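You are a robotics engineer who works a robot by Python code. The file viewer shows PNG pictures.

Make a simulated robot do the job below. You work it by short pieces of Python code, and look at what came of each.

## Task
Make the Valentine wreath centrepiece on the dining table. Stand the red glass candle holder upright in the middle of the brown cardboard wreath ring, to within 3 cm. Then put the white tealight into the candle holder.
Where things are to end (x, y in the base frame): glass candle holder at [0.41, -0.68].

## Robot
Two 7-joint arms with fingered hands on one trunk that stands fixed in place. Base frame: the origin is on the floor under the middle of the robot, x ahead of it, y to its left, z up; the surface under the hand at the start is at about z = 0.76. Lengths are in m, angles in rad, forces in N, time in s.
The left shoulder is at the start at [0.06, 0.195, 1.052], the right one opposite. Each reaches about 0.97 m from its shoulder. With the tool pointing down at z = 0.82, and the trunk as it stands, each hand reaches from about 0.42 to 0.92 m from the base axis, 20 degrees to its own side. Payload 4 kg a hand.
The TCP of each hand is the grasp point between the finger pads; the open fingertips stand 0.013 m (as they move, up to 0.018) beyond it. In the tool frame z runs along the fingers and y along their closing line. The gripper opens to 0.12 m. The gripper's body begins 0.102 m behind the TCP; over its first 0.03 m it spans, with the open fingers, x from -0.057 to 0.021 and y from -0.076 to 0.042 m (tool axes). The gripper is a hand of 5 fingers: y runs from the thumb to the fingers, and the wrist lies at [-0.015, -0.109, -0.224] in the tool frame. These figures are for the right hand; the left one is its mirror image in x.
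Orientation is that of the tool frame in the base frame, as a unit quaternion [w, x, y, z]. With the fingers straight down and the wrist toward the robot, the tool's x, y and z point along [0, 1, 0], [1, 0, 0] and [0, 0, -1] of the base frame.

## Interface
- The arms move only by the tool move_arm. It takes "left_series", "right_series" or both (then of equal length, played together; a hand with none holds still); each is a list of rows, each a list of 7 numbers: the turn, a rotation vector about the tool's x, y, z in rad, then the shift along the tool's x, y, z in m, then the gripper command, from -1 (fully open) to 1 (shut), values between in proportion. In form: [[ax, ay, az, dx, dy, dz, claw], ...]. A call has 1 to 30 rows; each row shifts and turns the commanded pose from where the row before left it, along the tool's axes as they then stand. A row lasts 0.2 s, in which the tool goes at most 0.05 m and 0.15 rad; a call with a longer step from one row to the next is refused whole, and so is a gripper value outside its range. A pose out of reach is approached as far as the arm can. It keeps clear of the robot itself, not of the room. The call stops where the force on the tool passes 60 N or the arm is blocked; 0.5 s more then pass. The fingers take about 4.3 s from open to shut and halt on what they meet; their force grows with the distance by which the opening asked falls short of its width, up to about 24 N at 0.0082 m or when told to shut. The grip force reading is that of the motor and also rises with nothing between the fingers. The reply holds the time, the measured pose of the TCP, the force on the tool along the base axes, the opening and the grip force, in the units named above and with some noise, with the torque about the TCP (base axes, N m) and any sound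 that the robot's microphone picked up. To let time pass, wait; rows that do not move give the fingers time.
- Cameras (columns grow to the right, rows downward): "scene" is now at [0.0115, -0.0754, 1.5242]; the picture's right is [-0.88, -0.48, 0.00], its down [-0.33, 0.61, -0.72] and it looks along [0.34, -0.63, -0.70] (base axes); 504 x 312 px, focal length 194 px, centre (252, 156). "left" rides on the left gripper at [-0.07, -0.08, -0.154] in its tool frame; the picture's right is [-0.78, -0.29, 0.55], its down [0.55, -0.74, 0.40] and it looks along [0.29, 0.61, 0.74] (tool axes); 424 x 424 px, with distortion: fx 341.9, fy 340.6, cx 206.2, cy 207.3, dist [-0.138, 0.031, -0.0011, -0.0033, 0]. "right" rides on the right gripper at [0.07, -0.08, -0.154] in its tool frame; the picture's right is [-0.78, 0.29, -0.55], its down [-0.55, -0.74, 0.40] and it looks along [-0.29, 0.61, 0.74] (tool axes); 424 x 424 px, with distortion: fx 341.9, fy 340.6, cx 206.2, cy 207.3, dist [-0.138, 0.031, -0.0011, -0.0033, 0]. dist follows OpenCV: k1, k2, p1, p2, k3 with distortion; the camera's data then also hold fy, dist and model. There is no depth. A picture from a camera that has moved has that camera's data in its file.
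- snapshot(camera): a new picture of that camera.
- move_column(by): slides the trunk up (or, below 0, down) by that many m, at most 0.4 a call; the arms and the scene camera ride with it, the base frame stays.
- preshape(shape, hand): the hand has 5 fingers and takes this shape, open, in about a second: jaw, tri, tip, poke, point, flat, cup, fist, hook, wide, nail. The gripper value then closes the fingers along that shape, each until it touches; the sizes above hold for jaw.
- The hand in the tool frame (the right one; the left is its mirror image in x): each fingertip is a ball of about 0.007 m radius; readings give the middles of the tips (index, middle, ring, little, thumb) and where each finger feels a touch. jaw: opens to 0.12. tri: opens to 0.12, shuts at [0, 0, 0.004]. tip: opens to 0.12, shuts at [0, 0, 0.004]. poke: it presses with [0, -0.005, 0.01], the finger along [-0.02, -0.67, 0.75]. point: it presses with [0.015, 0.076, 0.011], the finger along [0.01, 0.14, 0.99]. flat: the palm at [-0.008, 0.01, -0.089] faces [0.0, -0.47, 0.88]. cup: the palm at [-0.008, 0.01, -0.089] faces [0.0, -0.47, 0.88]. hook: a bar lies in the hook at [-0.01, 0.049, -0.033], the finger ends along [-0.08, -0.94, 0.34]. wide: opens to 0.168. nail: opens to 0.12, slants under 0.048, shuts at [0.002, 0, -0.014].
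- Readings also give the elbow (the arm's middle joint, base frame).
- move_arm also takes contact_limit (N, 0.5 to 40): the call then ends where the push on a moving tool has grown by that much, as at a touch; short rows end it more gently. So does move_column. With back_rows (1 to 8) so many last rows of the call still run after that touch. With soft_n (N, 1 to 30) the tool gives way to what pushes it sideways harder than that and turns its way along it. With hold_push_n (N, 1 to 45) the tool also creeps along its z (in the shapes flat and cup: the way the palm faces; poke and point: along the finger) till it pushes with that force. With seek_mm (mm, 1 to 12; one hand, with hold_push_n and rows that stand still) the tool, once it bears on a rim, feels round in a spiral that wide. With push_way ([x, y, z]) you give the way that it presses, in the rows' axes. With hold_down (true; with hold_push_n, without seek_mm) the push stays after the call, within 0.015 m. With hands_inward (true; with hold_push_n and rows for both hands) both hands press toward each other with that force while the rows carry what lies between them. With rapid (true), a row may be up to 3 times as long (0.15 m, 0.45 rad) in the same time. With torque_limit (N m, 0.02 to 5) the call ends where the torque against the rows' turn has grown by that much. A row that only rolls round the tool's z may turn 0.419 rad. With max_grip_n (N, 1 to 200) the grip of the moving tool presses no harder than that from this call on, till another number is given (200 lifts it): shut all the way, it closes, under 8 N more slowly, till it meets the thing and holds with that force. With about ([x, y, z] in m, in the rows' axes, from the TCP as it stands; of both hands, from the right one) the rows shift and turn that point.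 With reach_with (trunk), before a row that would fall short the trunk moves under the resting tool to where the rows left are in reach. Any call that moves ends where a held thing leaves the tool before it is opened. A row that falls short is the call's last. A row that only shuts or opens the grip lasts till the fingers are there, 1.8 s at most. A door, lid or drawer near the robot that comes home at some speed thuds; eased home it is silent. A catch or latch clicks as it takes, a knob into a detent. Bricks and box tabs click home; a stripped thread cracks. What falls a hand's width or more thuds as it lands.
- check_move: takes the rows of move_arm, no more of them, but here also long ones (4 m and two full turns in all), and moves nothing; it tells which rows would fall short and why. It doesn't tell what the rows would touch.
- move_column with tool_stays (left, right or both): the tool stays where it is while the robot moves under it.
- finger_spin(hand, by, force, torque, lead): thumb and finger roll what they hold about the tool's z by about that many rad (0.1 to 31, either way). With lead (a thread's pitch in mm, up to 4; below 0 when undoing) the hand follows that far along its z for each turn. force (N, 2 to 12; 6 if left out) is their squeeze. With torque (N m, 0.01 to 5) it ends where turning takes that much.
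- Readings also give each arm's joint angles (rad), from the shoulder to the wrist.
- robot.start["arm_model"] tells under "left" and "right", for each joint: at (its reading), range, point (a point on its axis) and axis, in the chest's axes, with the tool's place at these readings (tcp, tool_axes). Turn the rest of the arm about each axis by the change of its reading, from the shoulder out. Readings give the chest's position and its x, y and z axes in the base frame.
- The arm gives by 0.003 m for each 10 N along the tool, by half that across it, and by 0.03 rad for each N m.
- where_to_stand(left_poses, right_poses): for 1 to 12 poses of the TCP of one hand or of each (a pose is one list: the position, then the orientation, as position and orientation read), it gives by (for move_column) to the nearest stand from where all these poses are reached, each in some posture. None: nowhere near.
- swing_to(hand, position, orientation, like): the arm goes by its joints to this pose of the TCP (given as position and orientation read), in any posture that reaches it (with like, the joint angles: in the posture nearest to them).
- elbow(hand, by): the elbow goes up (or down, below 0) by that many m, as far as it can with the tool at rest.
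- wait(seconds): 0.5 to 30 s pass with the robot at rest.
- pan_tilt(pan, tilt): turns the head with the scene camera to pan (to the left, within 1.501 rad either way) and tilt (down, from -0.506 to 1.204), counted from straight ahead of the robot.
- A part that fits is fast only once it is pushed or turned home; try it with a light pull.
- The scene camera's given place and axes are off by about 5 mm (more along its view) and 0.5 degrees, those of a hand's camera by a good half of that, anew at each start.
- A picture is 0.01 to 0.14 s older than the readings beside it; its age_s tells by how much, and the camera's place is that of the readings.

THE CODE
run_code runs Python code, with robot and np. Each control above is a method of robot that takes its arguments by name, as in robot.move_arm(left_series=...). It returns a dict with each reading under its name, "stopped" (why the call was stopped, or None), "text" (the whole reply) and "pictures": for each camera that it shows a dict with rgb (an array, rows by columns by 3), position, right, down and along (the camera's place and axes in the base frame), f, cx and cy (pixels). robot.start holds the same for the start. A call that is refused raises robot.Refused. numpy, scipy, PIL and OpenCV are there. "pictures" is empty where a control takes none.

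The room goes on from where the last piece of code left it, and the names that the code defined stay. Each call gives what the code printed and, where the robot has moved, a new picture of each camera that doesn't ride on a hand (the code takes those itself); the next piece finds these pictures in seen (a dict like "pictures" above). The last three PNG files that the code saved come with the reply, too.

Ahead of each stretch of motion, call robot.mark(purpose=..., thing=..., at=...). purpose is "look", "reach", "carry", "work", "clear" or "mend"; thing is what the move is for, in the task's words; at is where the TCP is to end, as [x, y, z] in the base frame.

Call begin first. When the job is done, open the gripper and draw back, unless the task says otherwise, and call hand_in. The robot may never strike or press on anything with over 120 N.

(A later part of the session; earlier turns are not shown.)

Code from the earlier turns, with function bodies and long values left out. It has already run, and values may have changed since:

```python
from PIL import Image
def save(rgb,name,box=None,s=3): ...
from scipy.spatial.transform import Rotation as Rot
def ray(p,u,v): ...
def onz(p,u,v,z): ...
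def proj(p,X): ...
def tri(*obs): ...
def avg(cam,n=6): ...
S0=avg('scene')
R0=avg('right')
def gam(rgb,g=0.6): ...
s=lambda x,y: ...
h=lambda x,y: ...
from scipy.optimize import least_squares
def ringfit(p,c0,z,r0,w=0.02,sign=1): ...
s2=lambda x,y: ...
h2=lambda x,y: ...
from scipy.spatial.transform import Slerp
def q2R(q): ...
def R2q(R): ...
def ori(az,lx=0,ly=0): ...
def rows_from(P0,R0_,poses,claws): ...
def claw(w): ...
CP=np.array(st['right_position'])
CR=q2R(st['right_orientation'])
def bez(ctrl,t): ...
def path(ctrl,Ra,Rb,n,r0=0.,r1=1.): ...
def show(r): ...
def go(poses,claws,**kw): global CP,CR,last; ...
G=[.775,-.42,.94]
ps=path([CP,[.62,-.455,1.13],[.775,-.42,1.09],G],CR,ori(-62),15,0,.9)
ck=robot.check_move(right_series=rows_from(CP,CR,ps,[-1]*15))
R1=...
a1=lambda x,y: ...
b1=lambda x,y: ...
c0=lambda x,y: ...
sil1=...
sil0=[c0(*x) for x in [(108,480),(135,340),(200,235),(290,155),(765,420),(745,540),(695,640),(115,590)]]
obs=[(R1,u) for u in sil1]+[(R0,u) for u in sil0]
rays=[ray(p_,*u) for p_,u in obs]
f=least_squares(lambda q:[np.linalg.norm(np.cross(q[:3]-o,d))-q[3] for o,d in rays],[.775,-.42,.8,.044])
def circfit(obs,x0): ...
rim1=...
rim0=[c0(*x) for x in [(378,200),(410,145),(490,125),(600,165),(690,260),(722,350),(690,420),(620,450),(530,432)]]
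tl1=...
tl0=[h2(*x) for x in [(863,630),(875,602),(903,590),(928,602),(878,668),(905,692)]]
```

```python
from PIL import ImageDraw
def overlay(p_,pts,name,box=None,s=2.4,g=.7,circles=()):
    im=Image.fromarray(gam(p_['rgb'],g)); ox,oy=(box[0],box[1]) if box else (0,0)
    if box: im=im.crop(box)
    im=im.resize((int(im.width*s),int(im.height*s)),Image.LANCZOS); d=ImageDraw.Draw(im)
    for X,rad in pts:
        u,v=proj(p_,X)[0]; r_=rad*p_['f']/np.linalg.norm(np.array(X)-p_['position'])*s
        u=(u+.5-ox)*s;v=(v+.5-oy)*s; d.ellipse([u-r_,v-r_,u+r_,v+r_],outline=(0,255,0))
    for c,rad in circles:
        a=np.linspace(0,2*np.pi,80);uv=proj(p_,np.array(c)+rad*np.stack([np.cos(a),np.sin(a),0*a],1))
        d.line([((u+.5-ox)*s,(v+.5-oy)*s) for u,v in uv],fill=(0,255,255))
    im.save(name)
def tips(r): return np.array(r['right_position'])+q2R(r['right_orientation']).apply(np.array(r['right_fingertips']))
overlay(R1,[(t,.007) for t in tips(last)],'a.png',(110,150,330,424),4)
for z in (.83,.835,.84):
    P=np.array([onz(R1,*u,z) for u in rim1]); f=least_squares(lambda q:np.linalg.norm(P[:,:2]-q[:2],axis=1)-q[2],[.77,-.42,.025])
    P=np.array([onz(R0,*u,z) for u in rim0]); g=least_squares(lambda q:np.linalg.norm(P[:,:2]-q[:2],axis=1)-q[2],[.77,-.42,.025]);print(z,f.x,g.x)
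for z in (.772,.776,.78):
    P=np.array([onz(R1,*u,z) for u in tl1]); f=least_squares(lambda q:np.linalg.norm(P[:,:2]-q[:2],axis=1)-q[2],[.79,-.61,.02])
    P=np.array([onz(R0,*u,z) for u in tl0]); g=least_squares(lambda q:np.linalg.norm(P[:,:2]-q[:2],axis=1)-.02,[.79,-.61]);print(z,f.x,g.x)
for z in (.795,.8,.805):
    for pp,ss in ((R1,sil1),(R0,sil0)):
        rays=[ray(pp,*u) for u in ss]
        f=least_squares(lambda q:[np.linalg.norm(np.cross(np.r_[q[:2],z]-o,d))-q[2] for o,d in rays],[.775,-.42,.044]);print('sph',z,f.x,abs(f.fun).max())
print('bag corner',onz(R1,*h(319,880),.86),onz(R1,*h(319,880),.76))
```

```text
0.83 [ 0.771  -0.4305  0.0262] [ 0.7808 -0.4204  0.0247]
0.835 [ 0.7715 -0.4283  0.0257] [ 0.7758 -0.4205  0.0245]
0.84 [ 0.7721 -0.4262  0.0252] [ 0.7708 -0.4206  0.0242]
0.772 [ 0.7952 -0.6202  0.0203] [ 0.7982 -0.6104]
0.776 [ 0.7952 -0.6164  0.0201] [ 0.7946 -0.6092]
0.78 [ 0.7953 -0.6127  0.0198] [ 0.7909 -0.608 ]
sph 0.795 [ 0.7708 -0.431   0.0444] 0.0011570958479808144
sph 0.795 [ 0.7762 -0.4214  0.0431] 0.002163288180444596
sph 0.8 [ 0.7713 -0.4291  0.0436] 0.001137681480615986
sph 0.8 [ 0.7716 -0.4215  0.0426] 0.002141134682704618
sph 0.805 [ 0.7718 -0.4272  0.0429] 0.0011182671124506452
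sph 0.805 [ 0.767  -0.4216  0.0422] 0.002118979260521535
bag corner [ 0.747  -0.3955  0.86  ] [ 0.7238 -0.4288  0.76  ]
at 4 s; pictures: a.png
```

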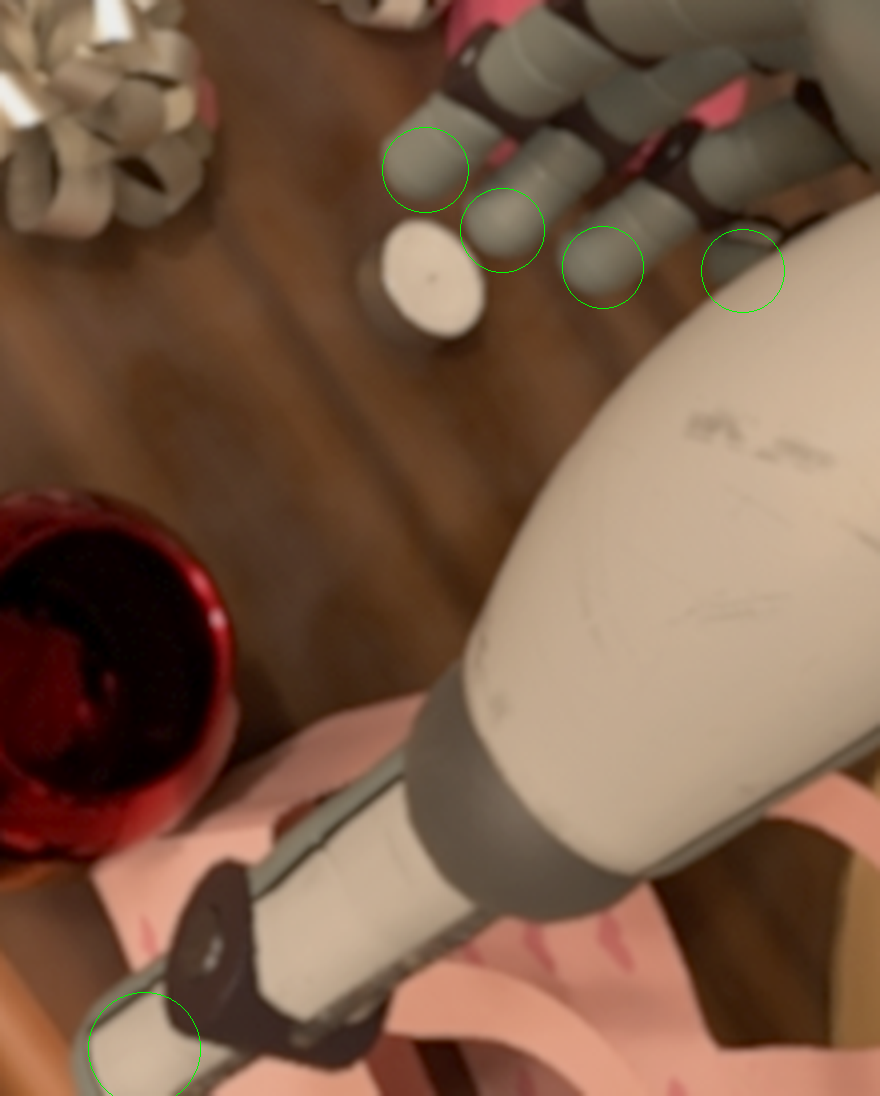

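```python
def onplane(p_,u,v,A,B):
    o,d=ray(p_,u,v);n=np.cross(np.r_[np.array(B)-A,0],[0,0,1]);return o+d*((np.r_[A,0]-o)@n)/(d@n)
HL=[onplane(R1,*h(*x),[.5957,-.398],[.7216,-.426]) for x in [(505,945),(545,937),(590,950),(630,985),(650,1012)]]
HR=[onplane(R1,*h(*x),[.5766,-.47],[.7047,-.502]) for x in [(735,835),(765,822),(810,850),(850,910),(862,970)]]
print(np.array(HL));print(np.array(HR))
HC=np.array([.772,-.426,.796])
for az in (-62,-70):
    R=ori(az);P=HC+R.apply([.004,0,0]);print(az,P)
    print(R.inv().apply(np.array(HL+HR+[[.7216,-.426,.86],[.705,-.5,.86]])-P))
    print(robot.check_move(right_series=rows_from(CP,CR,[(P,R)],[-1]))['text'])
```

```text
[[ 0.7011 -0.4214  0.8792]
 [ 0.7037 -0.422   0.9001]
 [ 0.7002 -0.4212  0.9167]
 [ 0.6911 -0.4192  0.926 ]
 [ 0.6841 -0.4177  0.9289]]
[[ 0.6769 -0.4951  0.9061]
 [ 0.6796 -0.4957  0.9199]
 [ 0.6691 -0.4931  0.9317]
 [ 0.6497 -0.4883  0.9365]
 [ 0.6307 -0.4835  0.9317]]
-62 [ 0.7755 -0.4241  0.796 ]
[[-0.0645 -0.0373 -0.0832]
 [-0.0624 -0.0356 -0.1041]
 [-0.0651 -0.0379 -0.1207]
 [-0.0723 -0.044  -0.13  ]
 [-0.0777 -0.0486 -0.1329]
 [-0.1204  0.0163 -0.1101]
 [-0.1183  0.0182 -0.1239]
 [-0.1263  0.011  -0.1357]
 [-0.1412 -0.0024 -0.1405]
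 [-0.1558 -0.0156 -0.1357]
 [-0.0485 -0.0237 -0.064 ]
 [-0.0979  0.0339 -0.064 ]]
every row is in reach
right fingertips at the last pose, as now bent (base frame): [[0.812, -0.48, 0.791], [0.797, -0.488, 0.791], [0.783, -0.497, 0.796], [0.77, -0.504, 0.814], [0.744, -0.364, 0.794]]
-70 [ 0.7758 -0.4246  0.796 ]
[[-0.0691 -0.0285 -0.0832]
 [-0.0668 -0.0271 -0.1041]
 [-0.0698 -0.029  -0.1207]
 [-0.0777 -0.0341 -0.13  ]
 [-0.0837 -0.0379 -0.1329]
 [-0.117   0.0324 -0.1101]
 [-0.1147  0.0339 -0.1239]
 [-0.1236  0.0279 -0.1357]
 [-0.1402  0.0167 -0.1405]
 [-0.1564  0.0057 -0.1357]
 [-0.0514 -0.0172 -0.064 ]
 [-0.0923  0.0466 -0.064 ]]
every row is in reach
right fingertips at the last pose, as now bent (base frame): [[0.804, -0.485, 0.791], [0.788, -0.491, 0.791], [0.773, -0.497, 0.796], [0.759, -0.503, 0.814], [0.753, -0.361, 0.794]]
at 4 s; pictures: scene
```

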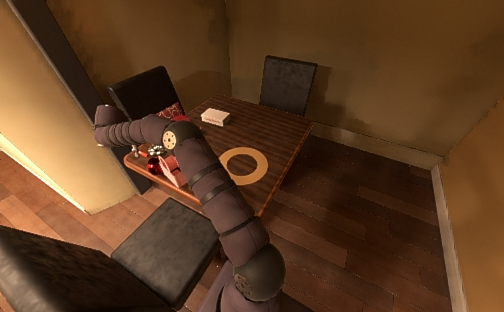

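```python
RG=ori(-70,0,-3);PG=HC+RG.apply([.004,0,0])
ps=path([CP,[PG[0]+.003,PG[1],.87],PG],CR,RG,9,0,.6)
cl=[-1]*6+[claw(.115),claw(.11),claw(.106)]
ck=robot.check_move(right_series=rows_from(CP,CR,ps,cl)); print(ck['text'])
if 'every row is in reach' in ck['text']:
    robot.mark(purpose='reach',thing='red glass candle holder',at=PG.tolist())
    r=go(ps,cl)
    R2=avg('right'); overlay(R2,[(t,.007) for t in tips(last)],'a.png',circles=[([.772,-.426,.838],.0255),([.772,-.426,.8],.043)])
```

```text
every row is in reach
right fingertips at the last pose, as now bent (base frame): [[0.804, -0.485, 0.791], [0.788, -0.491, 0.792], [0.773, -0.497, 0.798], [0.76, -0.503, 0.816], [0.753, -0.361, 0.794]]
err [ 0.0016  0.0004 -0.0004] [-0.0006 -0.0017 -0.0013]
stopped None
time_s 6.8
right_position [0.7774, -0.4242, 0.7954]
right_orientation [0.005, 0.985, 0.173, -0.025]
right_contact_force [0.6, 0.6, -0.3]
right_moment [-0.02, 0.03, 0.04]
right_gripper_width 0.1061
right_finger_force 0.0
right_shape jaw
right_fingertips [[0.0055, 0.0602, 0.0052], [-0.0113, 0.0604, 0.0047], [-0.0278, 0.0616, 0.0002], [-0.0419, 0.0635, -0.0148], [0.0004, -0.0609, 0.0036]]
right_joint angles [0.272, 1.129, 0.234, 1.012, -1.395, 1.098, 1.74]
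right_elbow [0.3801, -0.3115, 1.1323]
chest position [0.0022, -0.0, 1.0515]
EXTRA right joints allow a turn about the tool's z of [0.349, -1.745]
at 7 s; pictures: scene, a.png
```

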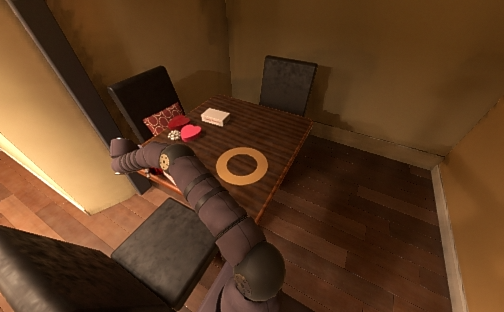

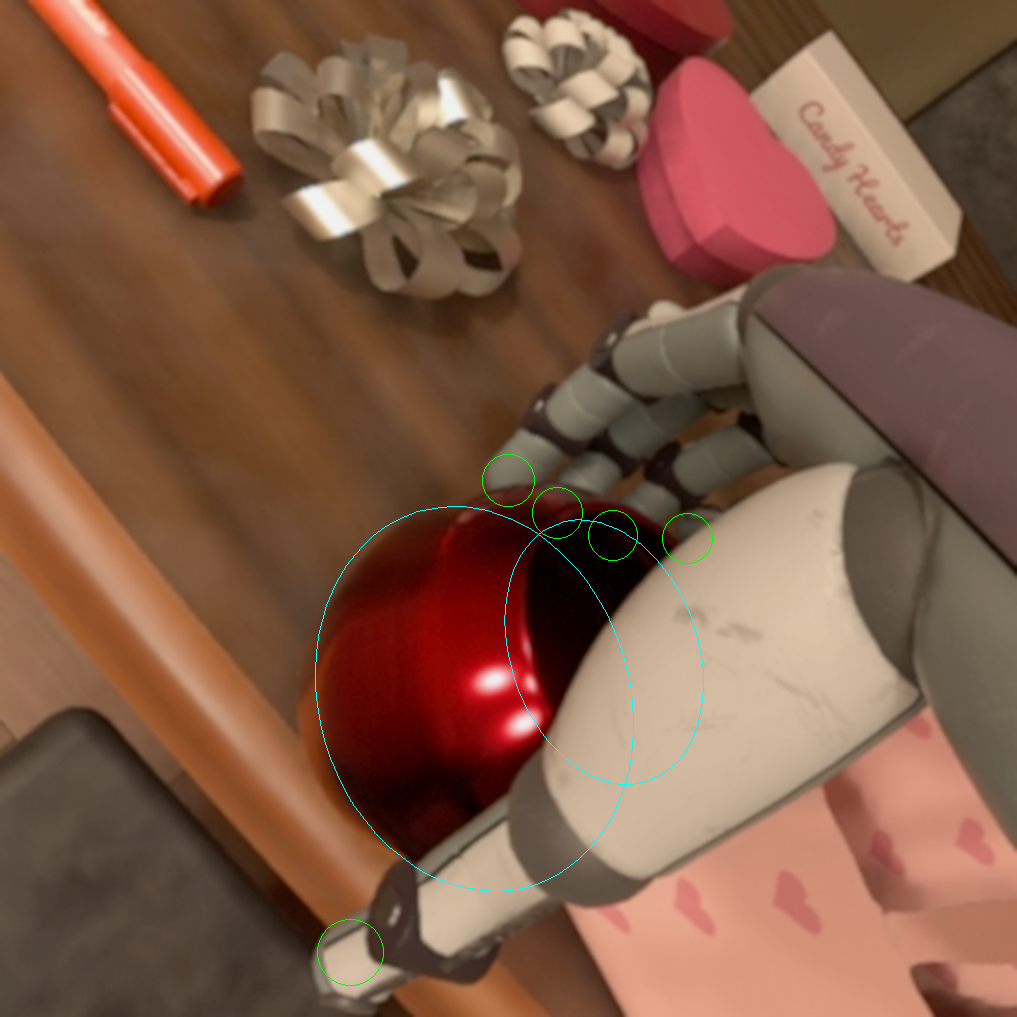

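```python
robot.mark(purpose='reach',thing='red glass candle holder',at=PG.tolist())
CG=claw(.07)
r=go([(CP,CR)]*2,CG,max_grip_n=14)
print(r['text'])
R3=avg('right'); overlay(R3,[(t,.007) for t in tips(last)],'a.png',circles=[([.772,-.426,.842],.025)])
```

```text
err [ 0.0014  0.     -0.0008] [ 0.0013 -0.0014 -0.0014]
stopped None
time_s 8.2
right_position [0.7772, -0.4246, 0.795]
right_orientation [0.004, 0.985, 0.173, -0.025]
right_contact_force [0.2, -0.2, -0.9]
right_mean force [0.09, 0.0, -0.16]
right_moment [-0.04, 0.02, 0.01]
right_gripper_width 0.0754
right_finger_force 13.7
right_shape jaw
right_fingertips [[0.0056, 0.0442, 0.005], [-0.0117, 0.0457, 0.0053], [-0.0276, 0.0418, -0.0003], [-0.0409, 0.0427, -0.0148], [0.0004, -0.0432, 0.0045]]
right_touch [[0.0059, 0.0401, 0.0047], [-0.0109, 0.0416, 0.0038], [-0.0259, 0.0366, -0.0014], None, [-0.0002, -0.0392, 0.0037]]
right_joint angles [0.272, 1.129, 0.236, 1.011, -1.395, 1.098, 1.74]
right_elbow [0.3809, -0.3146, 1.1338]
chest position [0.0023, -0.0, 1.0515]
EXTRA left_mean force [-0.26, 0.14, -0.06]
EXTRA right joints allow a turn about the tool's z of [0.349, -1.745]
time_s: 8.2
left_position: [0.4707, 0.2986, 1.0823]
left_orientation: [-0.002, 0.707, 0.707, -0.001]
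left_contact_force: [0.5, -0.3, 0.7]
left_mean force: [-0.26, 0.14, -0.06]
left_moment: [0.0, 0.01, -0.01]
left_gripper_width: 0.1196
left_finger_force: 0.0
left_shape: jaw
left_fingertips: [[-0.0051, 0.0671, 0.004], [0.0103, 0.0665, 0.005], [0.0277, 0.0689, 0.0001], [0.0426, 0.0694, -0.0178], [0.0006, -0.0669, 0.0022]]
left_joint angles: [-0.243, -0.284, -0.129, 2.258, -0.684, 0.627, 0.443]
left_elbow: [0.0008, 0.3295, 1.3729]
right_position: [0.7772, -0.4246, 0.795]
right_orientation: [0.004, 0.985, 0.173, -0.025]
right_contact_force: [0.2, -0.2, -0.9]
right_mean force: [0.09, 0.0, -0.16]
right_moment: [-0.04, 0.02, 0.01]
right_gripper_width: 0.0754
right_finger_force: 13.7
right_shape: jaw
right_fingertips: [[0.0056, 0.0442, 0.005], [-0.0117, 0.0457, 0.0053], [-0.0276, 0.0418, -0.0003], [-0.0409, 0.0427, -0.0148], [0.0004, -0.0432, 0.0045]]
right_touch: [[0.0059, 0.0401, 0.0047], [-0.0109, 0.0416, 0.0038], [-0.0259, 0.0366, -0.0014], -, [-0.0002, -0.0392, 0.0037]]
right_joint angles: [0.272, 1.129, 0.236, 1.011, -1.395, 1.098, 1.74]
right_elbow: [0.3809, -0.3146, 1.1338]
right joints allow a turn about the tool's z of: [0.349, -1.745]
trunk travel left (down, up): [-0.474, 0.116]
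chest position: [0.0023, -0.0, 1.0515]
chest axes: [[1.0, 0.0, -0.002], [0.0, 1.0, 0.0001], [0.002, -0.0001, 1.0]]
head pan, tilt: [-1.075, 0.77]
at 8 s; pictures: scene, a.png
```

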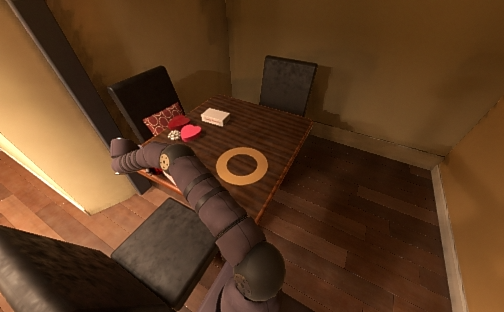

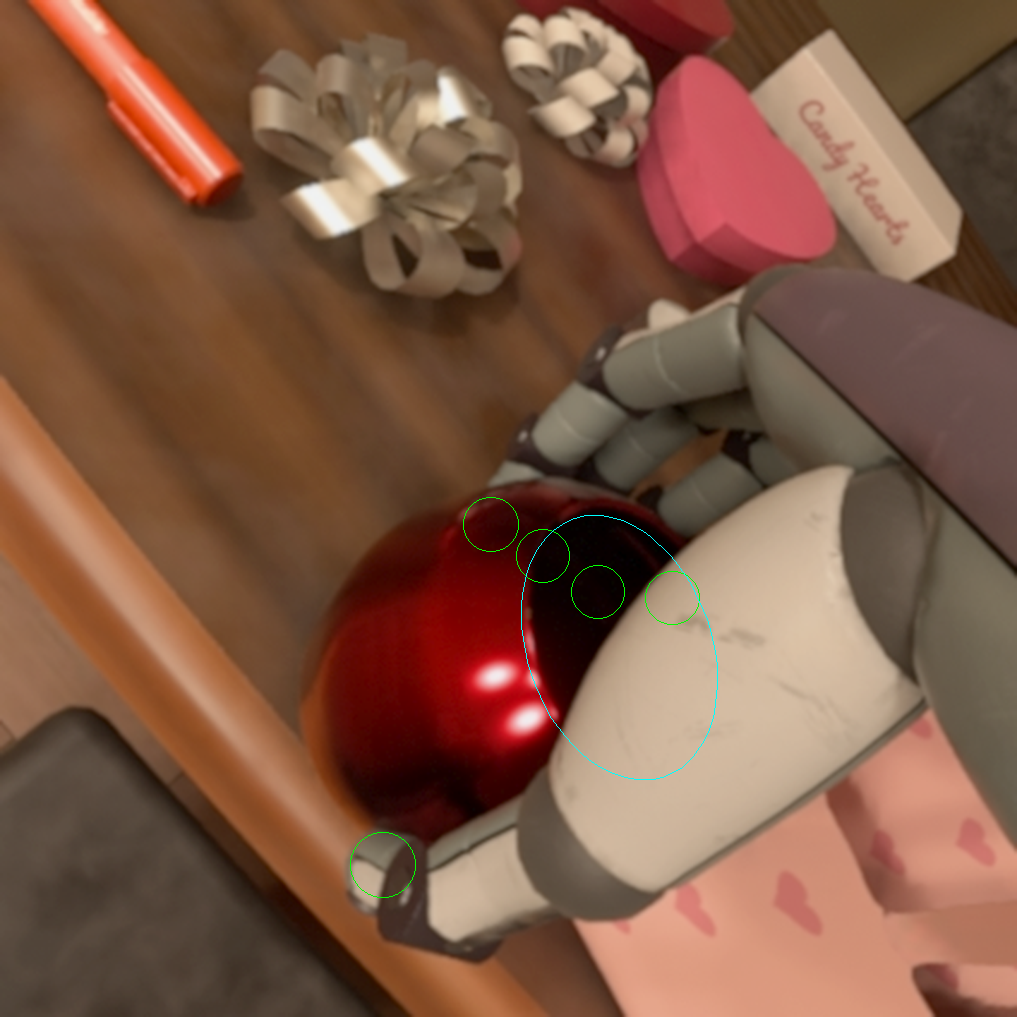

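```python
cor=np.array([[.5957,-.398],[.7216,-.426],[.7047,-.502],[.5766,-.47]])
bag=[np.r_[cor[i]+(cor[(i+1)%4]-cor[i])*t,z] for i in range(4) for t in np.linspace(0,1,15) for z in np.linspace(.76,.862,12)]
for A,B in ((cor[0],cor[1]),(cor[3],cor[2])):
    bag+= [np.r_[A+(B-A)*t,z] for t in np.linspace(.15,.86,12) for z in np.linspace(.86,.938,9)]
bag=np.array(bag)
def clear(P,R):
    T=R.inv().apply(bag-P)
    ds=np.linalg.norm(T-[-.006,.001,-.005],axis=1).min()-.044
    lo,hi=np.array([-.058,-.076,-.2]),np.array([.024,.06,-.075])
    db=np.linalg.norm(np.maximum(0,np.maximum(lo-T,T-hi)),axis=1).min()
    lo,hi=np.array([-.058,.02,-.1]),np.array([.024,.08,.012])
    df=np.linalg.norm(np.maximum(0,np.maximum(lo-T,T-hi)),axis=1).min()
    return round(ds,3),round(db,3),round(df,3)
RC=np.array([.410,-.683])
PP=np.r_[RC,.796]+RG.apply([.005,0,0])
end=PP+[0,0,.014]
ps=path([CP,[.795,-.425,.94],[.785,-.62,1.02],[.415,-.70,.99],[PP[0],PP[1],.90],end],CR,RG,25)
for P,R in ps: print(P,clear(P,R))
rows=rows_from(CP,CR,ps,[CG]*25);print(np.linalg.norm(np.array(rows)[:,3:6],axis=1).max())
print(robot.check_move(right_series=rows)['text'])
```

```text
[ 0.7769 -0.4249  0.8045] (np.float64(0.006), np.float64(0.014), np.float64(0.015))
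[ 0.7783 -0.4264  0.8173] (np.float64(0.008), np.float64(0.015), np.float64(0.017))
[ 0.7797 -0.4302  0.8338] (np.float64(0.01), np.float64(0.015), np.float64(0.019))
[ 0.78   -0.4374  0.853 ] (np.float64(0.011), np.float64(0.013), np.float64(0.021))
[ 0.7782 -0.4487  0.8737] (np.float64(0.015), np.float64(0.015), np.float64(0.022))
[ 0.7729 -0.4643  0.8945] (np.float64(0.022), np.float64(0.034), np.float64(0.031))
[ 0.763  -0.4833  0.9138] (np.float64(0.028), np.float64(0.053), np.float64(0.037))
[ 0.7483 -0.5047  0.9307] (np.float64(0.013), np.float64(0.07), np.float64(0.048))
[ 0.729  -0.5271  0.9444] (np.float64(0.007), np.float64(0.083), np.float64(0.062))
[ 0.7056 -0.5494  0.9548] (np.float64(0.017), np.float64(0.092), np.float64(0.075))
[ 0.6791 -0.5709  0.9619] (np.float64(0.039), np.float64(0.098), np.float64(0.087))
[ 0.6502 -0.5911  0.9658] (np.float64(0.065), np.float64(0.104), np.float64(0.106))
[ 0.6198 -0.6097  0.9667] (np.float64(0.089), np.float64(0.112), np.float64(0.129))
[ 0.5886 -0.6264  0.9646] (np.float64(0.112), np.float64(0.122), np.float64(0.153))
[ 0.5574 -0.6411  0.9597] (np.float64(0.133), np.float64(0.134), np.float64(0.174))
[ 0.5268 -0.6537  0.9519] (np.float64(0.153), np.float64(0.148), np.float64(0.194))
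[ 0.4979 -0.6641  0.941 ] (np.float64(0.174), np.float64(0.165), np.float64(0.211))
[ 0.4715 -0.6722  0.9269] (np.float64(0.194), np.float64(0.181), np.float64(0.228))
[ 0.4491 -0.6778  0.9096] (np.float64(0.21), np.float64(0.196), np.float64(0.242))
[ 0.4322 -0.6809  0.8895] (np.float64(0.219), np.float64(0.207), np.float64(0.25))
[ 0.4218 -0.682   0.8683] (np.float64(0.224), np.float64(0.215), np.float64(0.256))
[ 0.4168 -0.682   0.8484] (np.float64(0.227), np.float64(0.215), np.float64(0.257))
[ 0.4151 -0.6816  0.8315] (np.float64(0.228), np.float64(0.212), np.float64(0.257))
[ 0.4147 -0.6814  0.8185] (np.float64(0.228), np.float64(0.21), np.float64(0.256))
[ 0.4147 -0.6813  0.8097] (np.float64(0.228), np.float64(0.209), np.float64(0.256))
0.03563529586489689
every row is in reach
right fingertips at the last pose, as now bent (base frame): [[0.435, -0.72, 0.805], [0.42, -0.727, 0.806], [0.403, -0.729, 0.812], [0.39, -0.735, 0.827], [0.4, -0.639, 0.806]]
at 8 s; pictures: scene
```

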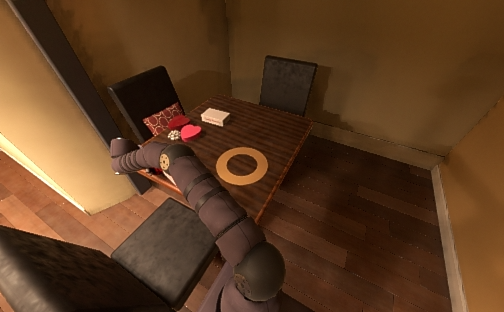

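```python
ps=path([CP,[.795,-.42,.99],[.82,-.61,1.06],[.415,-.71,.99],[PP[0],PP[1],.90],end],CR,RG,27)
cs=np.array([clear(P,R) for P,R in ps]);print(cs[:13])
ck=robot.check_move(right_series=rows_from(CP,CR,ps,[CG]*27));print(ck['text'])
if 'every row is in reach' in ck['text'] and cs[5:].min()>.018:
    robot.mark(purpose='carry',thing='red glass candle holder',at=PP.tolist())
    r=go(ps,CG)
    R4=avg('right'); overlay(R4,[],'a.png',circles=[([*RC,.764],.141),([*RC,.764],.084)])
    S4=avg('scene'); save(gam(S4['rgb'],.8),'b.png',(110,70,290,230),6)
```

```text
[[0.006 0.014 0.015]
 [0.007 0.015 0.016]
 [0.009 0.015 0.018]
 [0.011 0.016 0.02 ]
 [0.015 0.019 0.023]
 [0.027 0.038 0.035]
 [0.037 0.059 0.044]
 [0.038 0.081 0.041]
 [0.028 0.1   0.049]
 [0.026 0.114 0.067]
 [0.033 0.122 0.083]
 [0.049 0.125 0.096]
 [0.07  0.127 0.109]]
every row is in reach
right fingertips at the last pose, as now bent (base frame): [[0.435, -0.72, 0.805], [0.42, -0.727, 0.806], [0.403, -0.729, 0.812], [0.391, -0.735, 0.827], [0.4, -0.639, 0.806]]
err [ 0.0005 -0.0002 -0.    ] [ 0.0013 -0.0014 -0.0014]
stopped None
time_s 14.2
right_position [0.4152, -0.6815, 0.8097]
right_orientation [0.004, 0.985, 0.173, -0.025]
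right_contact_force [0.4, -0.1, -1.3]
right_moment [0.03, -0.03, -0.01]
right_gripper_width 0.0724
right_finger_force 7.2
right_shape jaw
right_fingertips [[0.0057, 0.0431, 0.0043], [-0.0111, 0.0455, 0.0047], [-0.0264, 0.0427, 0.0002], [-0.0423, 0.0416, -0.0155], [-0.0004, -0.0437, 0.004]]
right_touch [[0.0049, 0.0375, 0.0036], [-0.0113, 0.04, 0.0036], [-0.0259, 0.0376, -0.0006], None, [-0.0011, -0.0385, 0.003]]
right_joint angles [0.962, 0.4, 0.047, 1.995, -2.025, 0.428, 2.107]
right_elbow [0.1605, -0.4324, 1.2942]
chest position [0.0014, -0.0016, 1.0526]
EXTRA right joints allow a turn about the tool's z of [2.443, -6.109]
at 14 s; pictures: scene, a.png, b.png
```

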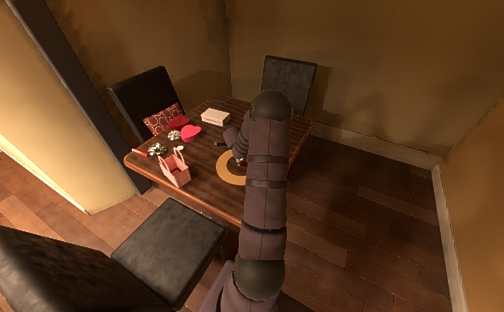

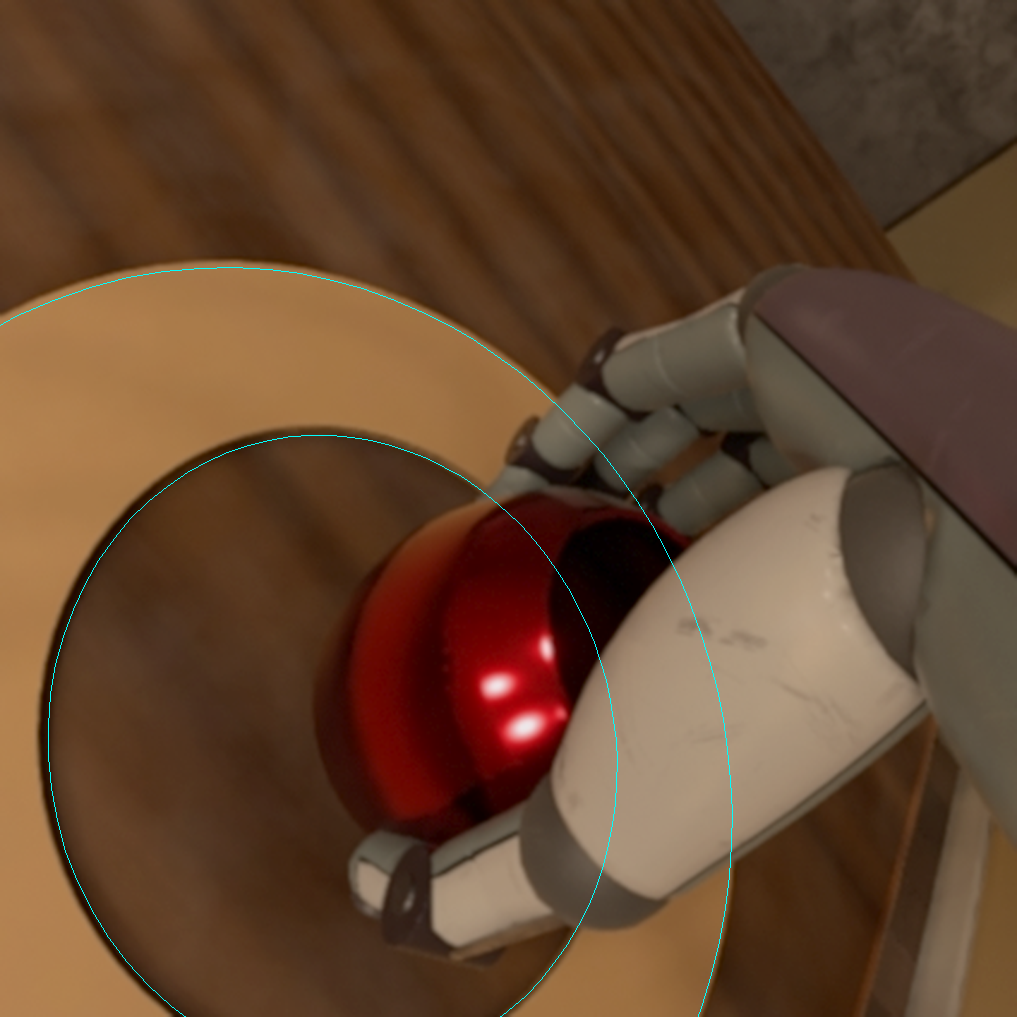

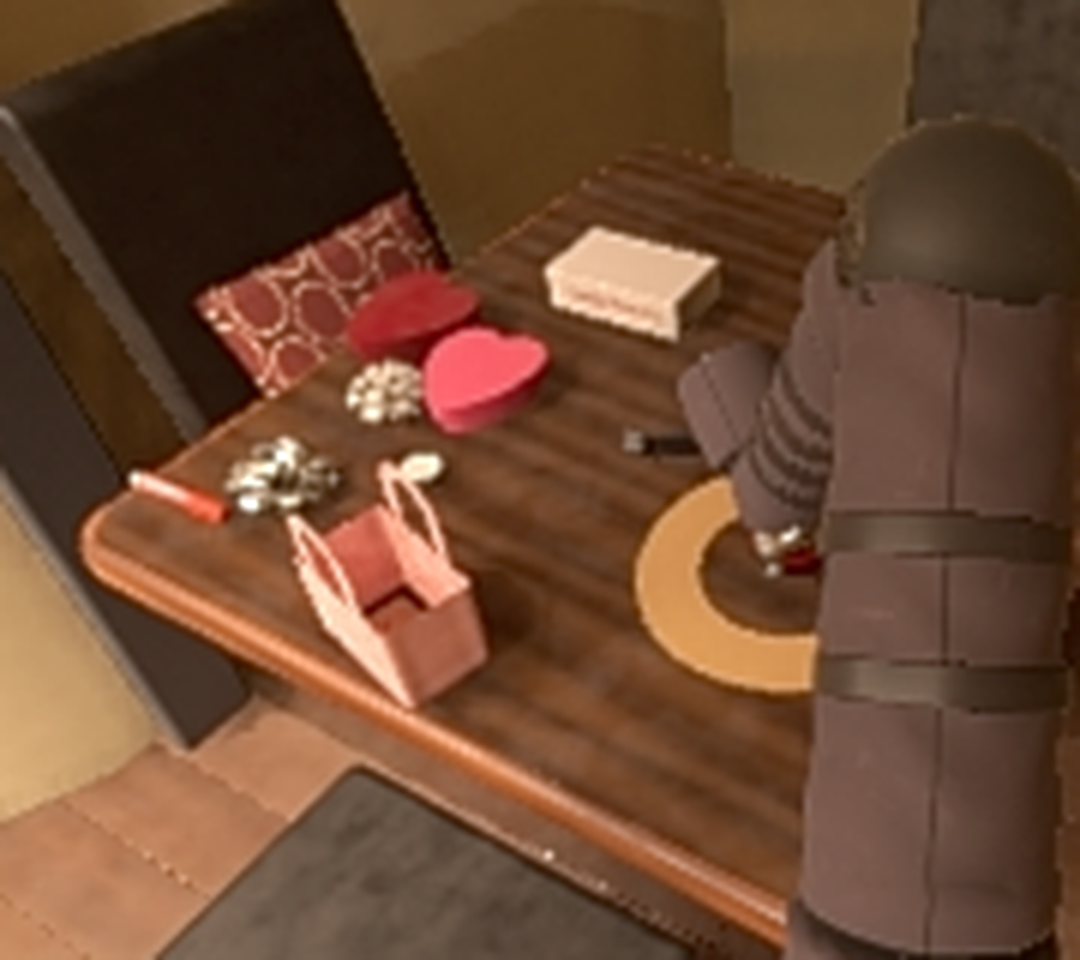

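```python
a=np.hstack([gam(R3['rgb'],.5)[185:375,115:305],gam(R4['rgb'],.5)[185:375,115:305]])
save(a,'a.png',None,4)
print(ringfit(R4,RC,.764,.141),ringfit(R4,RC,.764,.084,sign=-1))
```

```text
(array([ 0.4091, -0.6836,  0.1438]), 17, np.float64(0.0001218432047614404)) (array([ 0.4107, -0.6828,  0.0865]), 32, np.float64(0.00018127246698670246))
at 14 s; pictures: a.png
```

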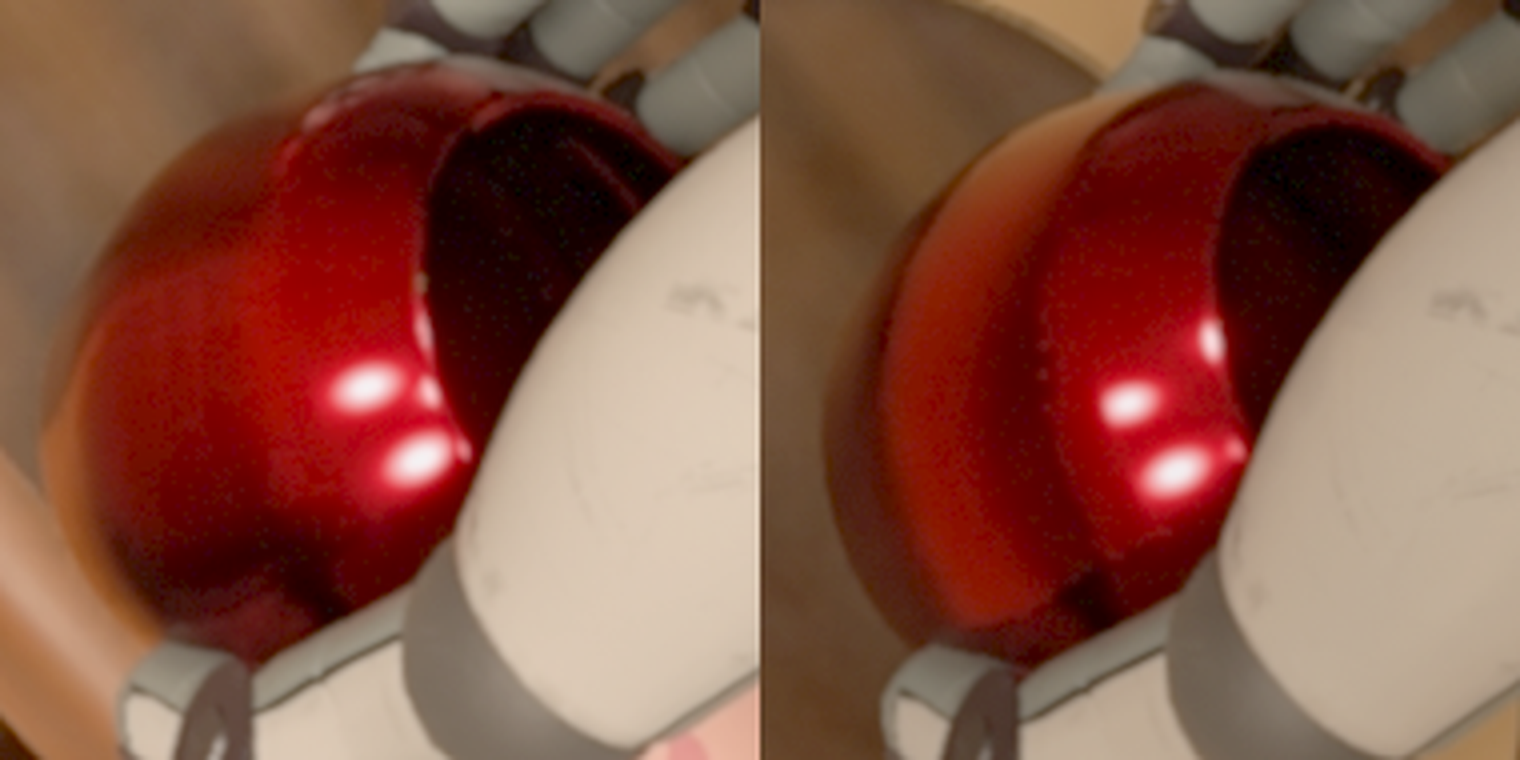

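```python
PP=np.r_[.410,-.682,.796]+RG.apply([.008,0,0]);PP[2]=.793
robot.mark(purpose='carry',thing='red glass candle holder',at=PP.tolist())
P0=CP.copy()
ps=[(np.r_[P0[:2]+(PP[:2]-P0[:2])*min(1,t*1.8),P0[2]+(PP[2]-P0[2])*t],RG) for t in (.25,.48,.64,.75,.84,.92,1)]
r=go(ps,CG,contact_limit=3)
```

```text
err [-0.0006  0.0002  0.001 ] [0.003  0.001  0.0009]
stopped None
time_s 15.9
right_position [0.4169, -0.6791, 0.794]
right_orientation [0.003, 0.984, 0.174, -0.026]
right_contact_force [-0.1, 0.0, -1.6]
right_moment [-0.01, 0.0, 0.02]
right_gripper_width 0.0724
right_finger_force 7.1
right_shape jaw
right_fingertips [[0.0049, 0.0426, 0.005], [-0.0111, 0.0455, 0.0047], [-0.0264, 0.0427, 0.0002], [-0.0423, 0.0416, -0.0155], [-0.0004, -0.0437, 0.004]]
right_touch [[0.0054, 0.038, 0.0039], [-0.0117, 0.0404, 0.0038], [-0.0254, 0.037, -0.0017], None, [-0.0008, -0.038, 0.0032]]
right_joint angles [0.977, 0.435, 0.058, 1.988, -2.086, 0.44, 2.166]
right_elbow [0.1671, -0.4411, 1.289]
chest position [0.0014, -0.0016, 1.0526]
EXTRA right joints allow a turn about the tool's z of [2.443, -6.109]
at 16 s; pictures: scene
```

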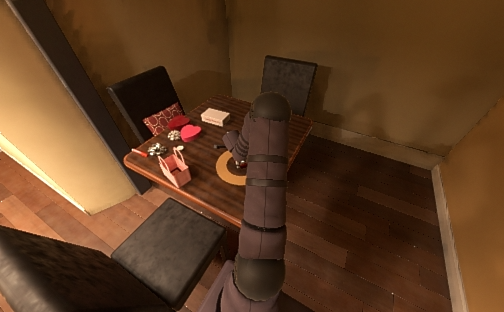

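```python
P0=CP.copy()
robot.mark(purpose='carry',thing='red glass candle holder',at=(P0-[0,0,.003]).tolist())
r=go([(P0-[0,0,.001*k],RG) for k in range(1,7)],CG,contact_limit=2)
R5=avg('right'); overlay(R5,[],'a.png',circles=[([.410,-.682,.842],.025)])
```

```text
err [-0.0001  0.0003  0.0069] [0.001  0.0007 0.0009]
stopped stopped in row 3 (right hand): the force on the tool changed by as much as was asked; the commanded pose now lies on the row's line, as far along as the tool got
time_s 16.9
right_position [0.4174, -0.679, 0.7939]
right_orientation [0.004, 0.984, 0.174, -0.026]
right_contact_force [0.5, 0.5, -0.8]
right_moment [0.01, 0.01, -0.02]
right_gripper_width 0.0724
right_finger_force 8.1
right_shape jaw
right_fingertips [[0.0062, 0.043, 0.005], [-0.0111, 0.0455, 0.0047], [-0.0264, 0.0427, 0.0002], [-0.0423, 0.0416, -0.0155], [-0.0004, -0.0437, 0.004]]
right_touch [[0.0055, 0.0374, 0.0042], [-0.0122, 0.0401, 0.0041], [-0.0249, 0.0367, -0.0009], None, [-0.0014, -0.0378, 0.0025]]
right_joint angles [0.976, 0.435, 0.058, 1.988, -2.086, 0.442, 2.166]
right_elbow [0.1671, -0.4411, 1.289]
chest position [0.0014, -0.0016, 1.0526]
EXTRA right joints allow a turn about the tool's z of [2.443, -6.109]
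EXTRA stopped in row 3 (right hand) the force on the tool changed by as much as was asked; the commanded pose now lies on the row's line, as far along as the tool got
at 17 s; pictures: scene, a.png
```

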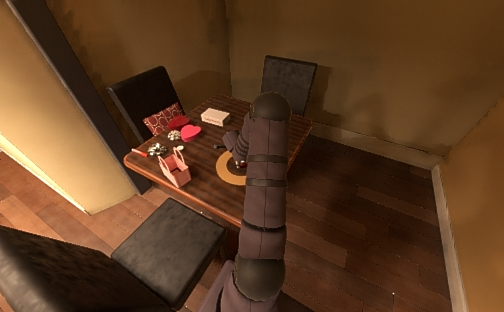

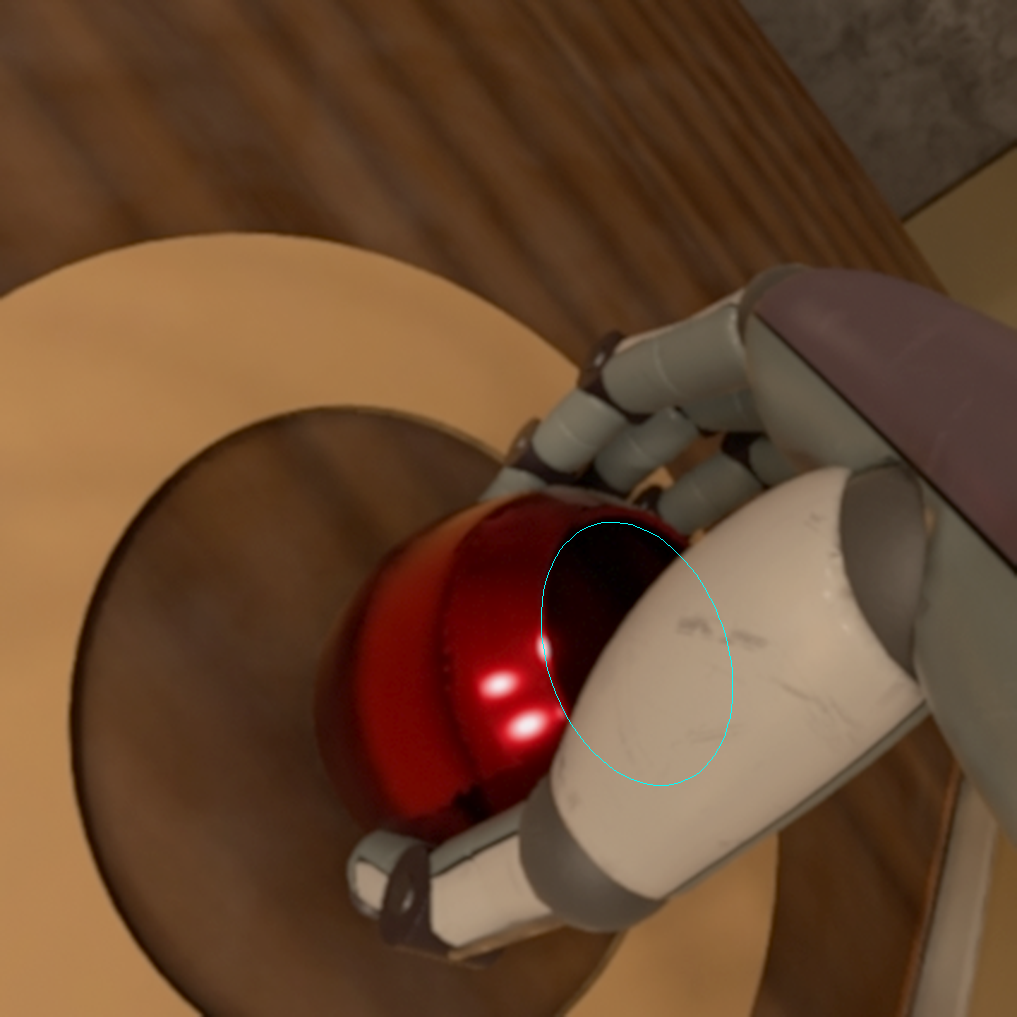

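```python
AM=robot.start['arm_model']['right']
def fk(q,chest=np.array([.002,0,1.0515])):
    R=Rot.identity();t=np.zeros(3);pts=[];axs=[]
    for i in range(7):
        p0=np.array(AM['point'][i]);a0=np.array(AM['axis'][i]);a0/=np.linalg.norm(a0)
        pts.append(R.apply(p0)+t+chest);axs.append(R.apply(a0))
        Ri=Rot.from_rotvec(a0*(q[i]-AM['at'][i]));t=R.apply(p0-Ri.apply(p0))+t;R=R*Ri
    P=R.apply(AM['tcp'])+t+chest;Rt=R*Rot.from_matrix(np.array(AM['tool_axes']).T)
    s_=np.linalg.lstsq(np.stack([axs[4],-axs[5]],1),pts[5]-pts[4],rcond=None)[0]
    return P,Rt,np.array(pts),np.array(axs),pts[4]+axs[4]*s_[0],s_
qs=[[0.637,-0.246,0.122,1.787,0.108,0.88,-0.663],[0.251,0.867,0.293,1.121,-1.312,1.103,1.541],[0.272,1.129,0.236,1.011,-1.395,1.098,1.74],last['right_joint angles']]
for q in qs:
    P,Rt,pts,axs,fe,s_=fk(q);print(P,pts[3],pts[4],fe,pts[5],s_)
def armov(p_,q,name,box,s):
    P,Rt,pts,axs,fe,s_=fk(q)
    overlay(p_,[(pts[3],.055),(pts[4],.05),((pts[4]+fe)/2,.045),(fe,.04),(pts[5],.04),(pts[6],.035),(P+Rt.apply([.07,-.08,-.154]),.015)],name,box,s,g=.6)
armov(S0,qs[0],'a.png',(170,20,390,180),5)
S5=avg('scene');armov(S5,qs[3],'b.png',(190,80,310,200),8)
```

```text
[ 0.4078 -0.4988  1.1305] [ 0.0241 -0.2834  1.3928] [ 0.1219 -0.3486  1.4125] [ 0.3309 -0.4628  1.3782] [ 0.2991 -0.5139  1.3541] [0.2406 0.0648]
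[ 0.7755 -0.4212  0.9432] [ 0.3468 -0.3213  1.2193] [ 0.4656 -0.323   1.2095] [ 0.6884 -0.285   1.1272] [ 0.7108 -0.3315  1.1664] [0.2406 0.0648]
[ 0.7768 -0.4238  0.7987] [ 0.3856 -0.311   1.1347] [ 0.5008 -0.3145  1.1044] [ 0.7066 -0.2793  0.9848] [ 0.7361 -0.3228  1.0227] [0.2406 0.0648]
[ 0.4189 -0.6775  0.7956] [ 0.1653 -0.4394  1.2859] [ 0.2286 -0.495   1.2014] [ 0.3278 -0.5492  0.9891] [ 0.3781 -0.5765  1.0196] [0.2406 0.0648]
at 17 s; pictures: a.png, b.png
```

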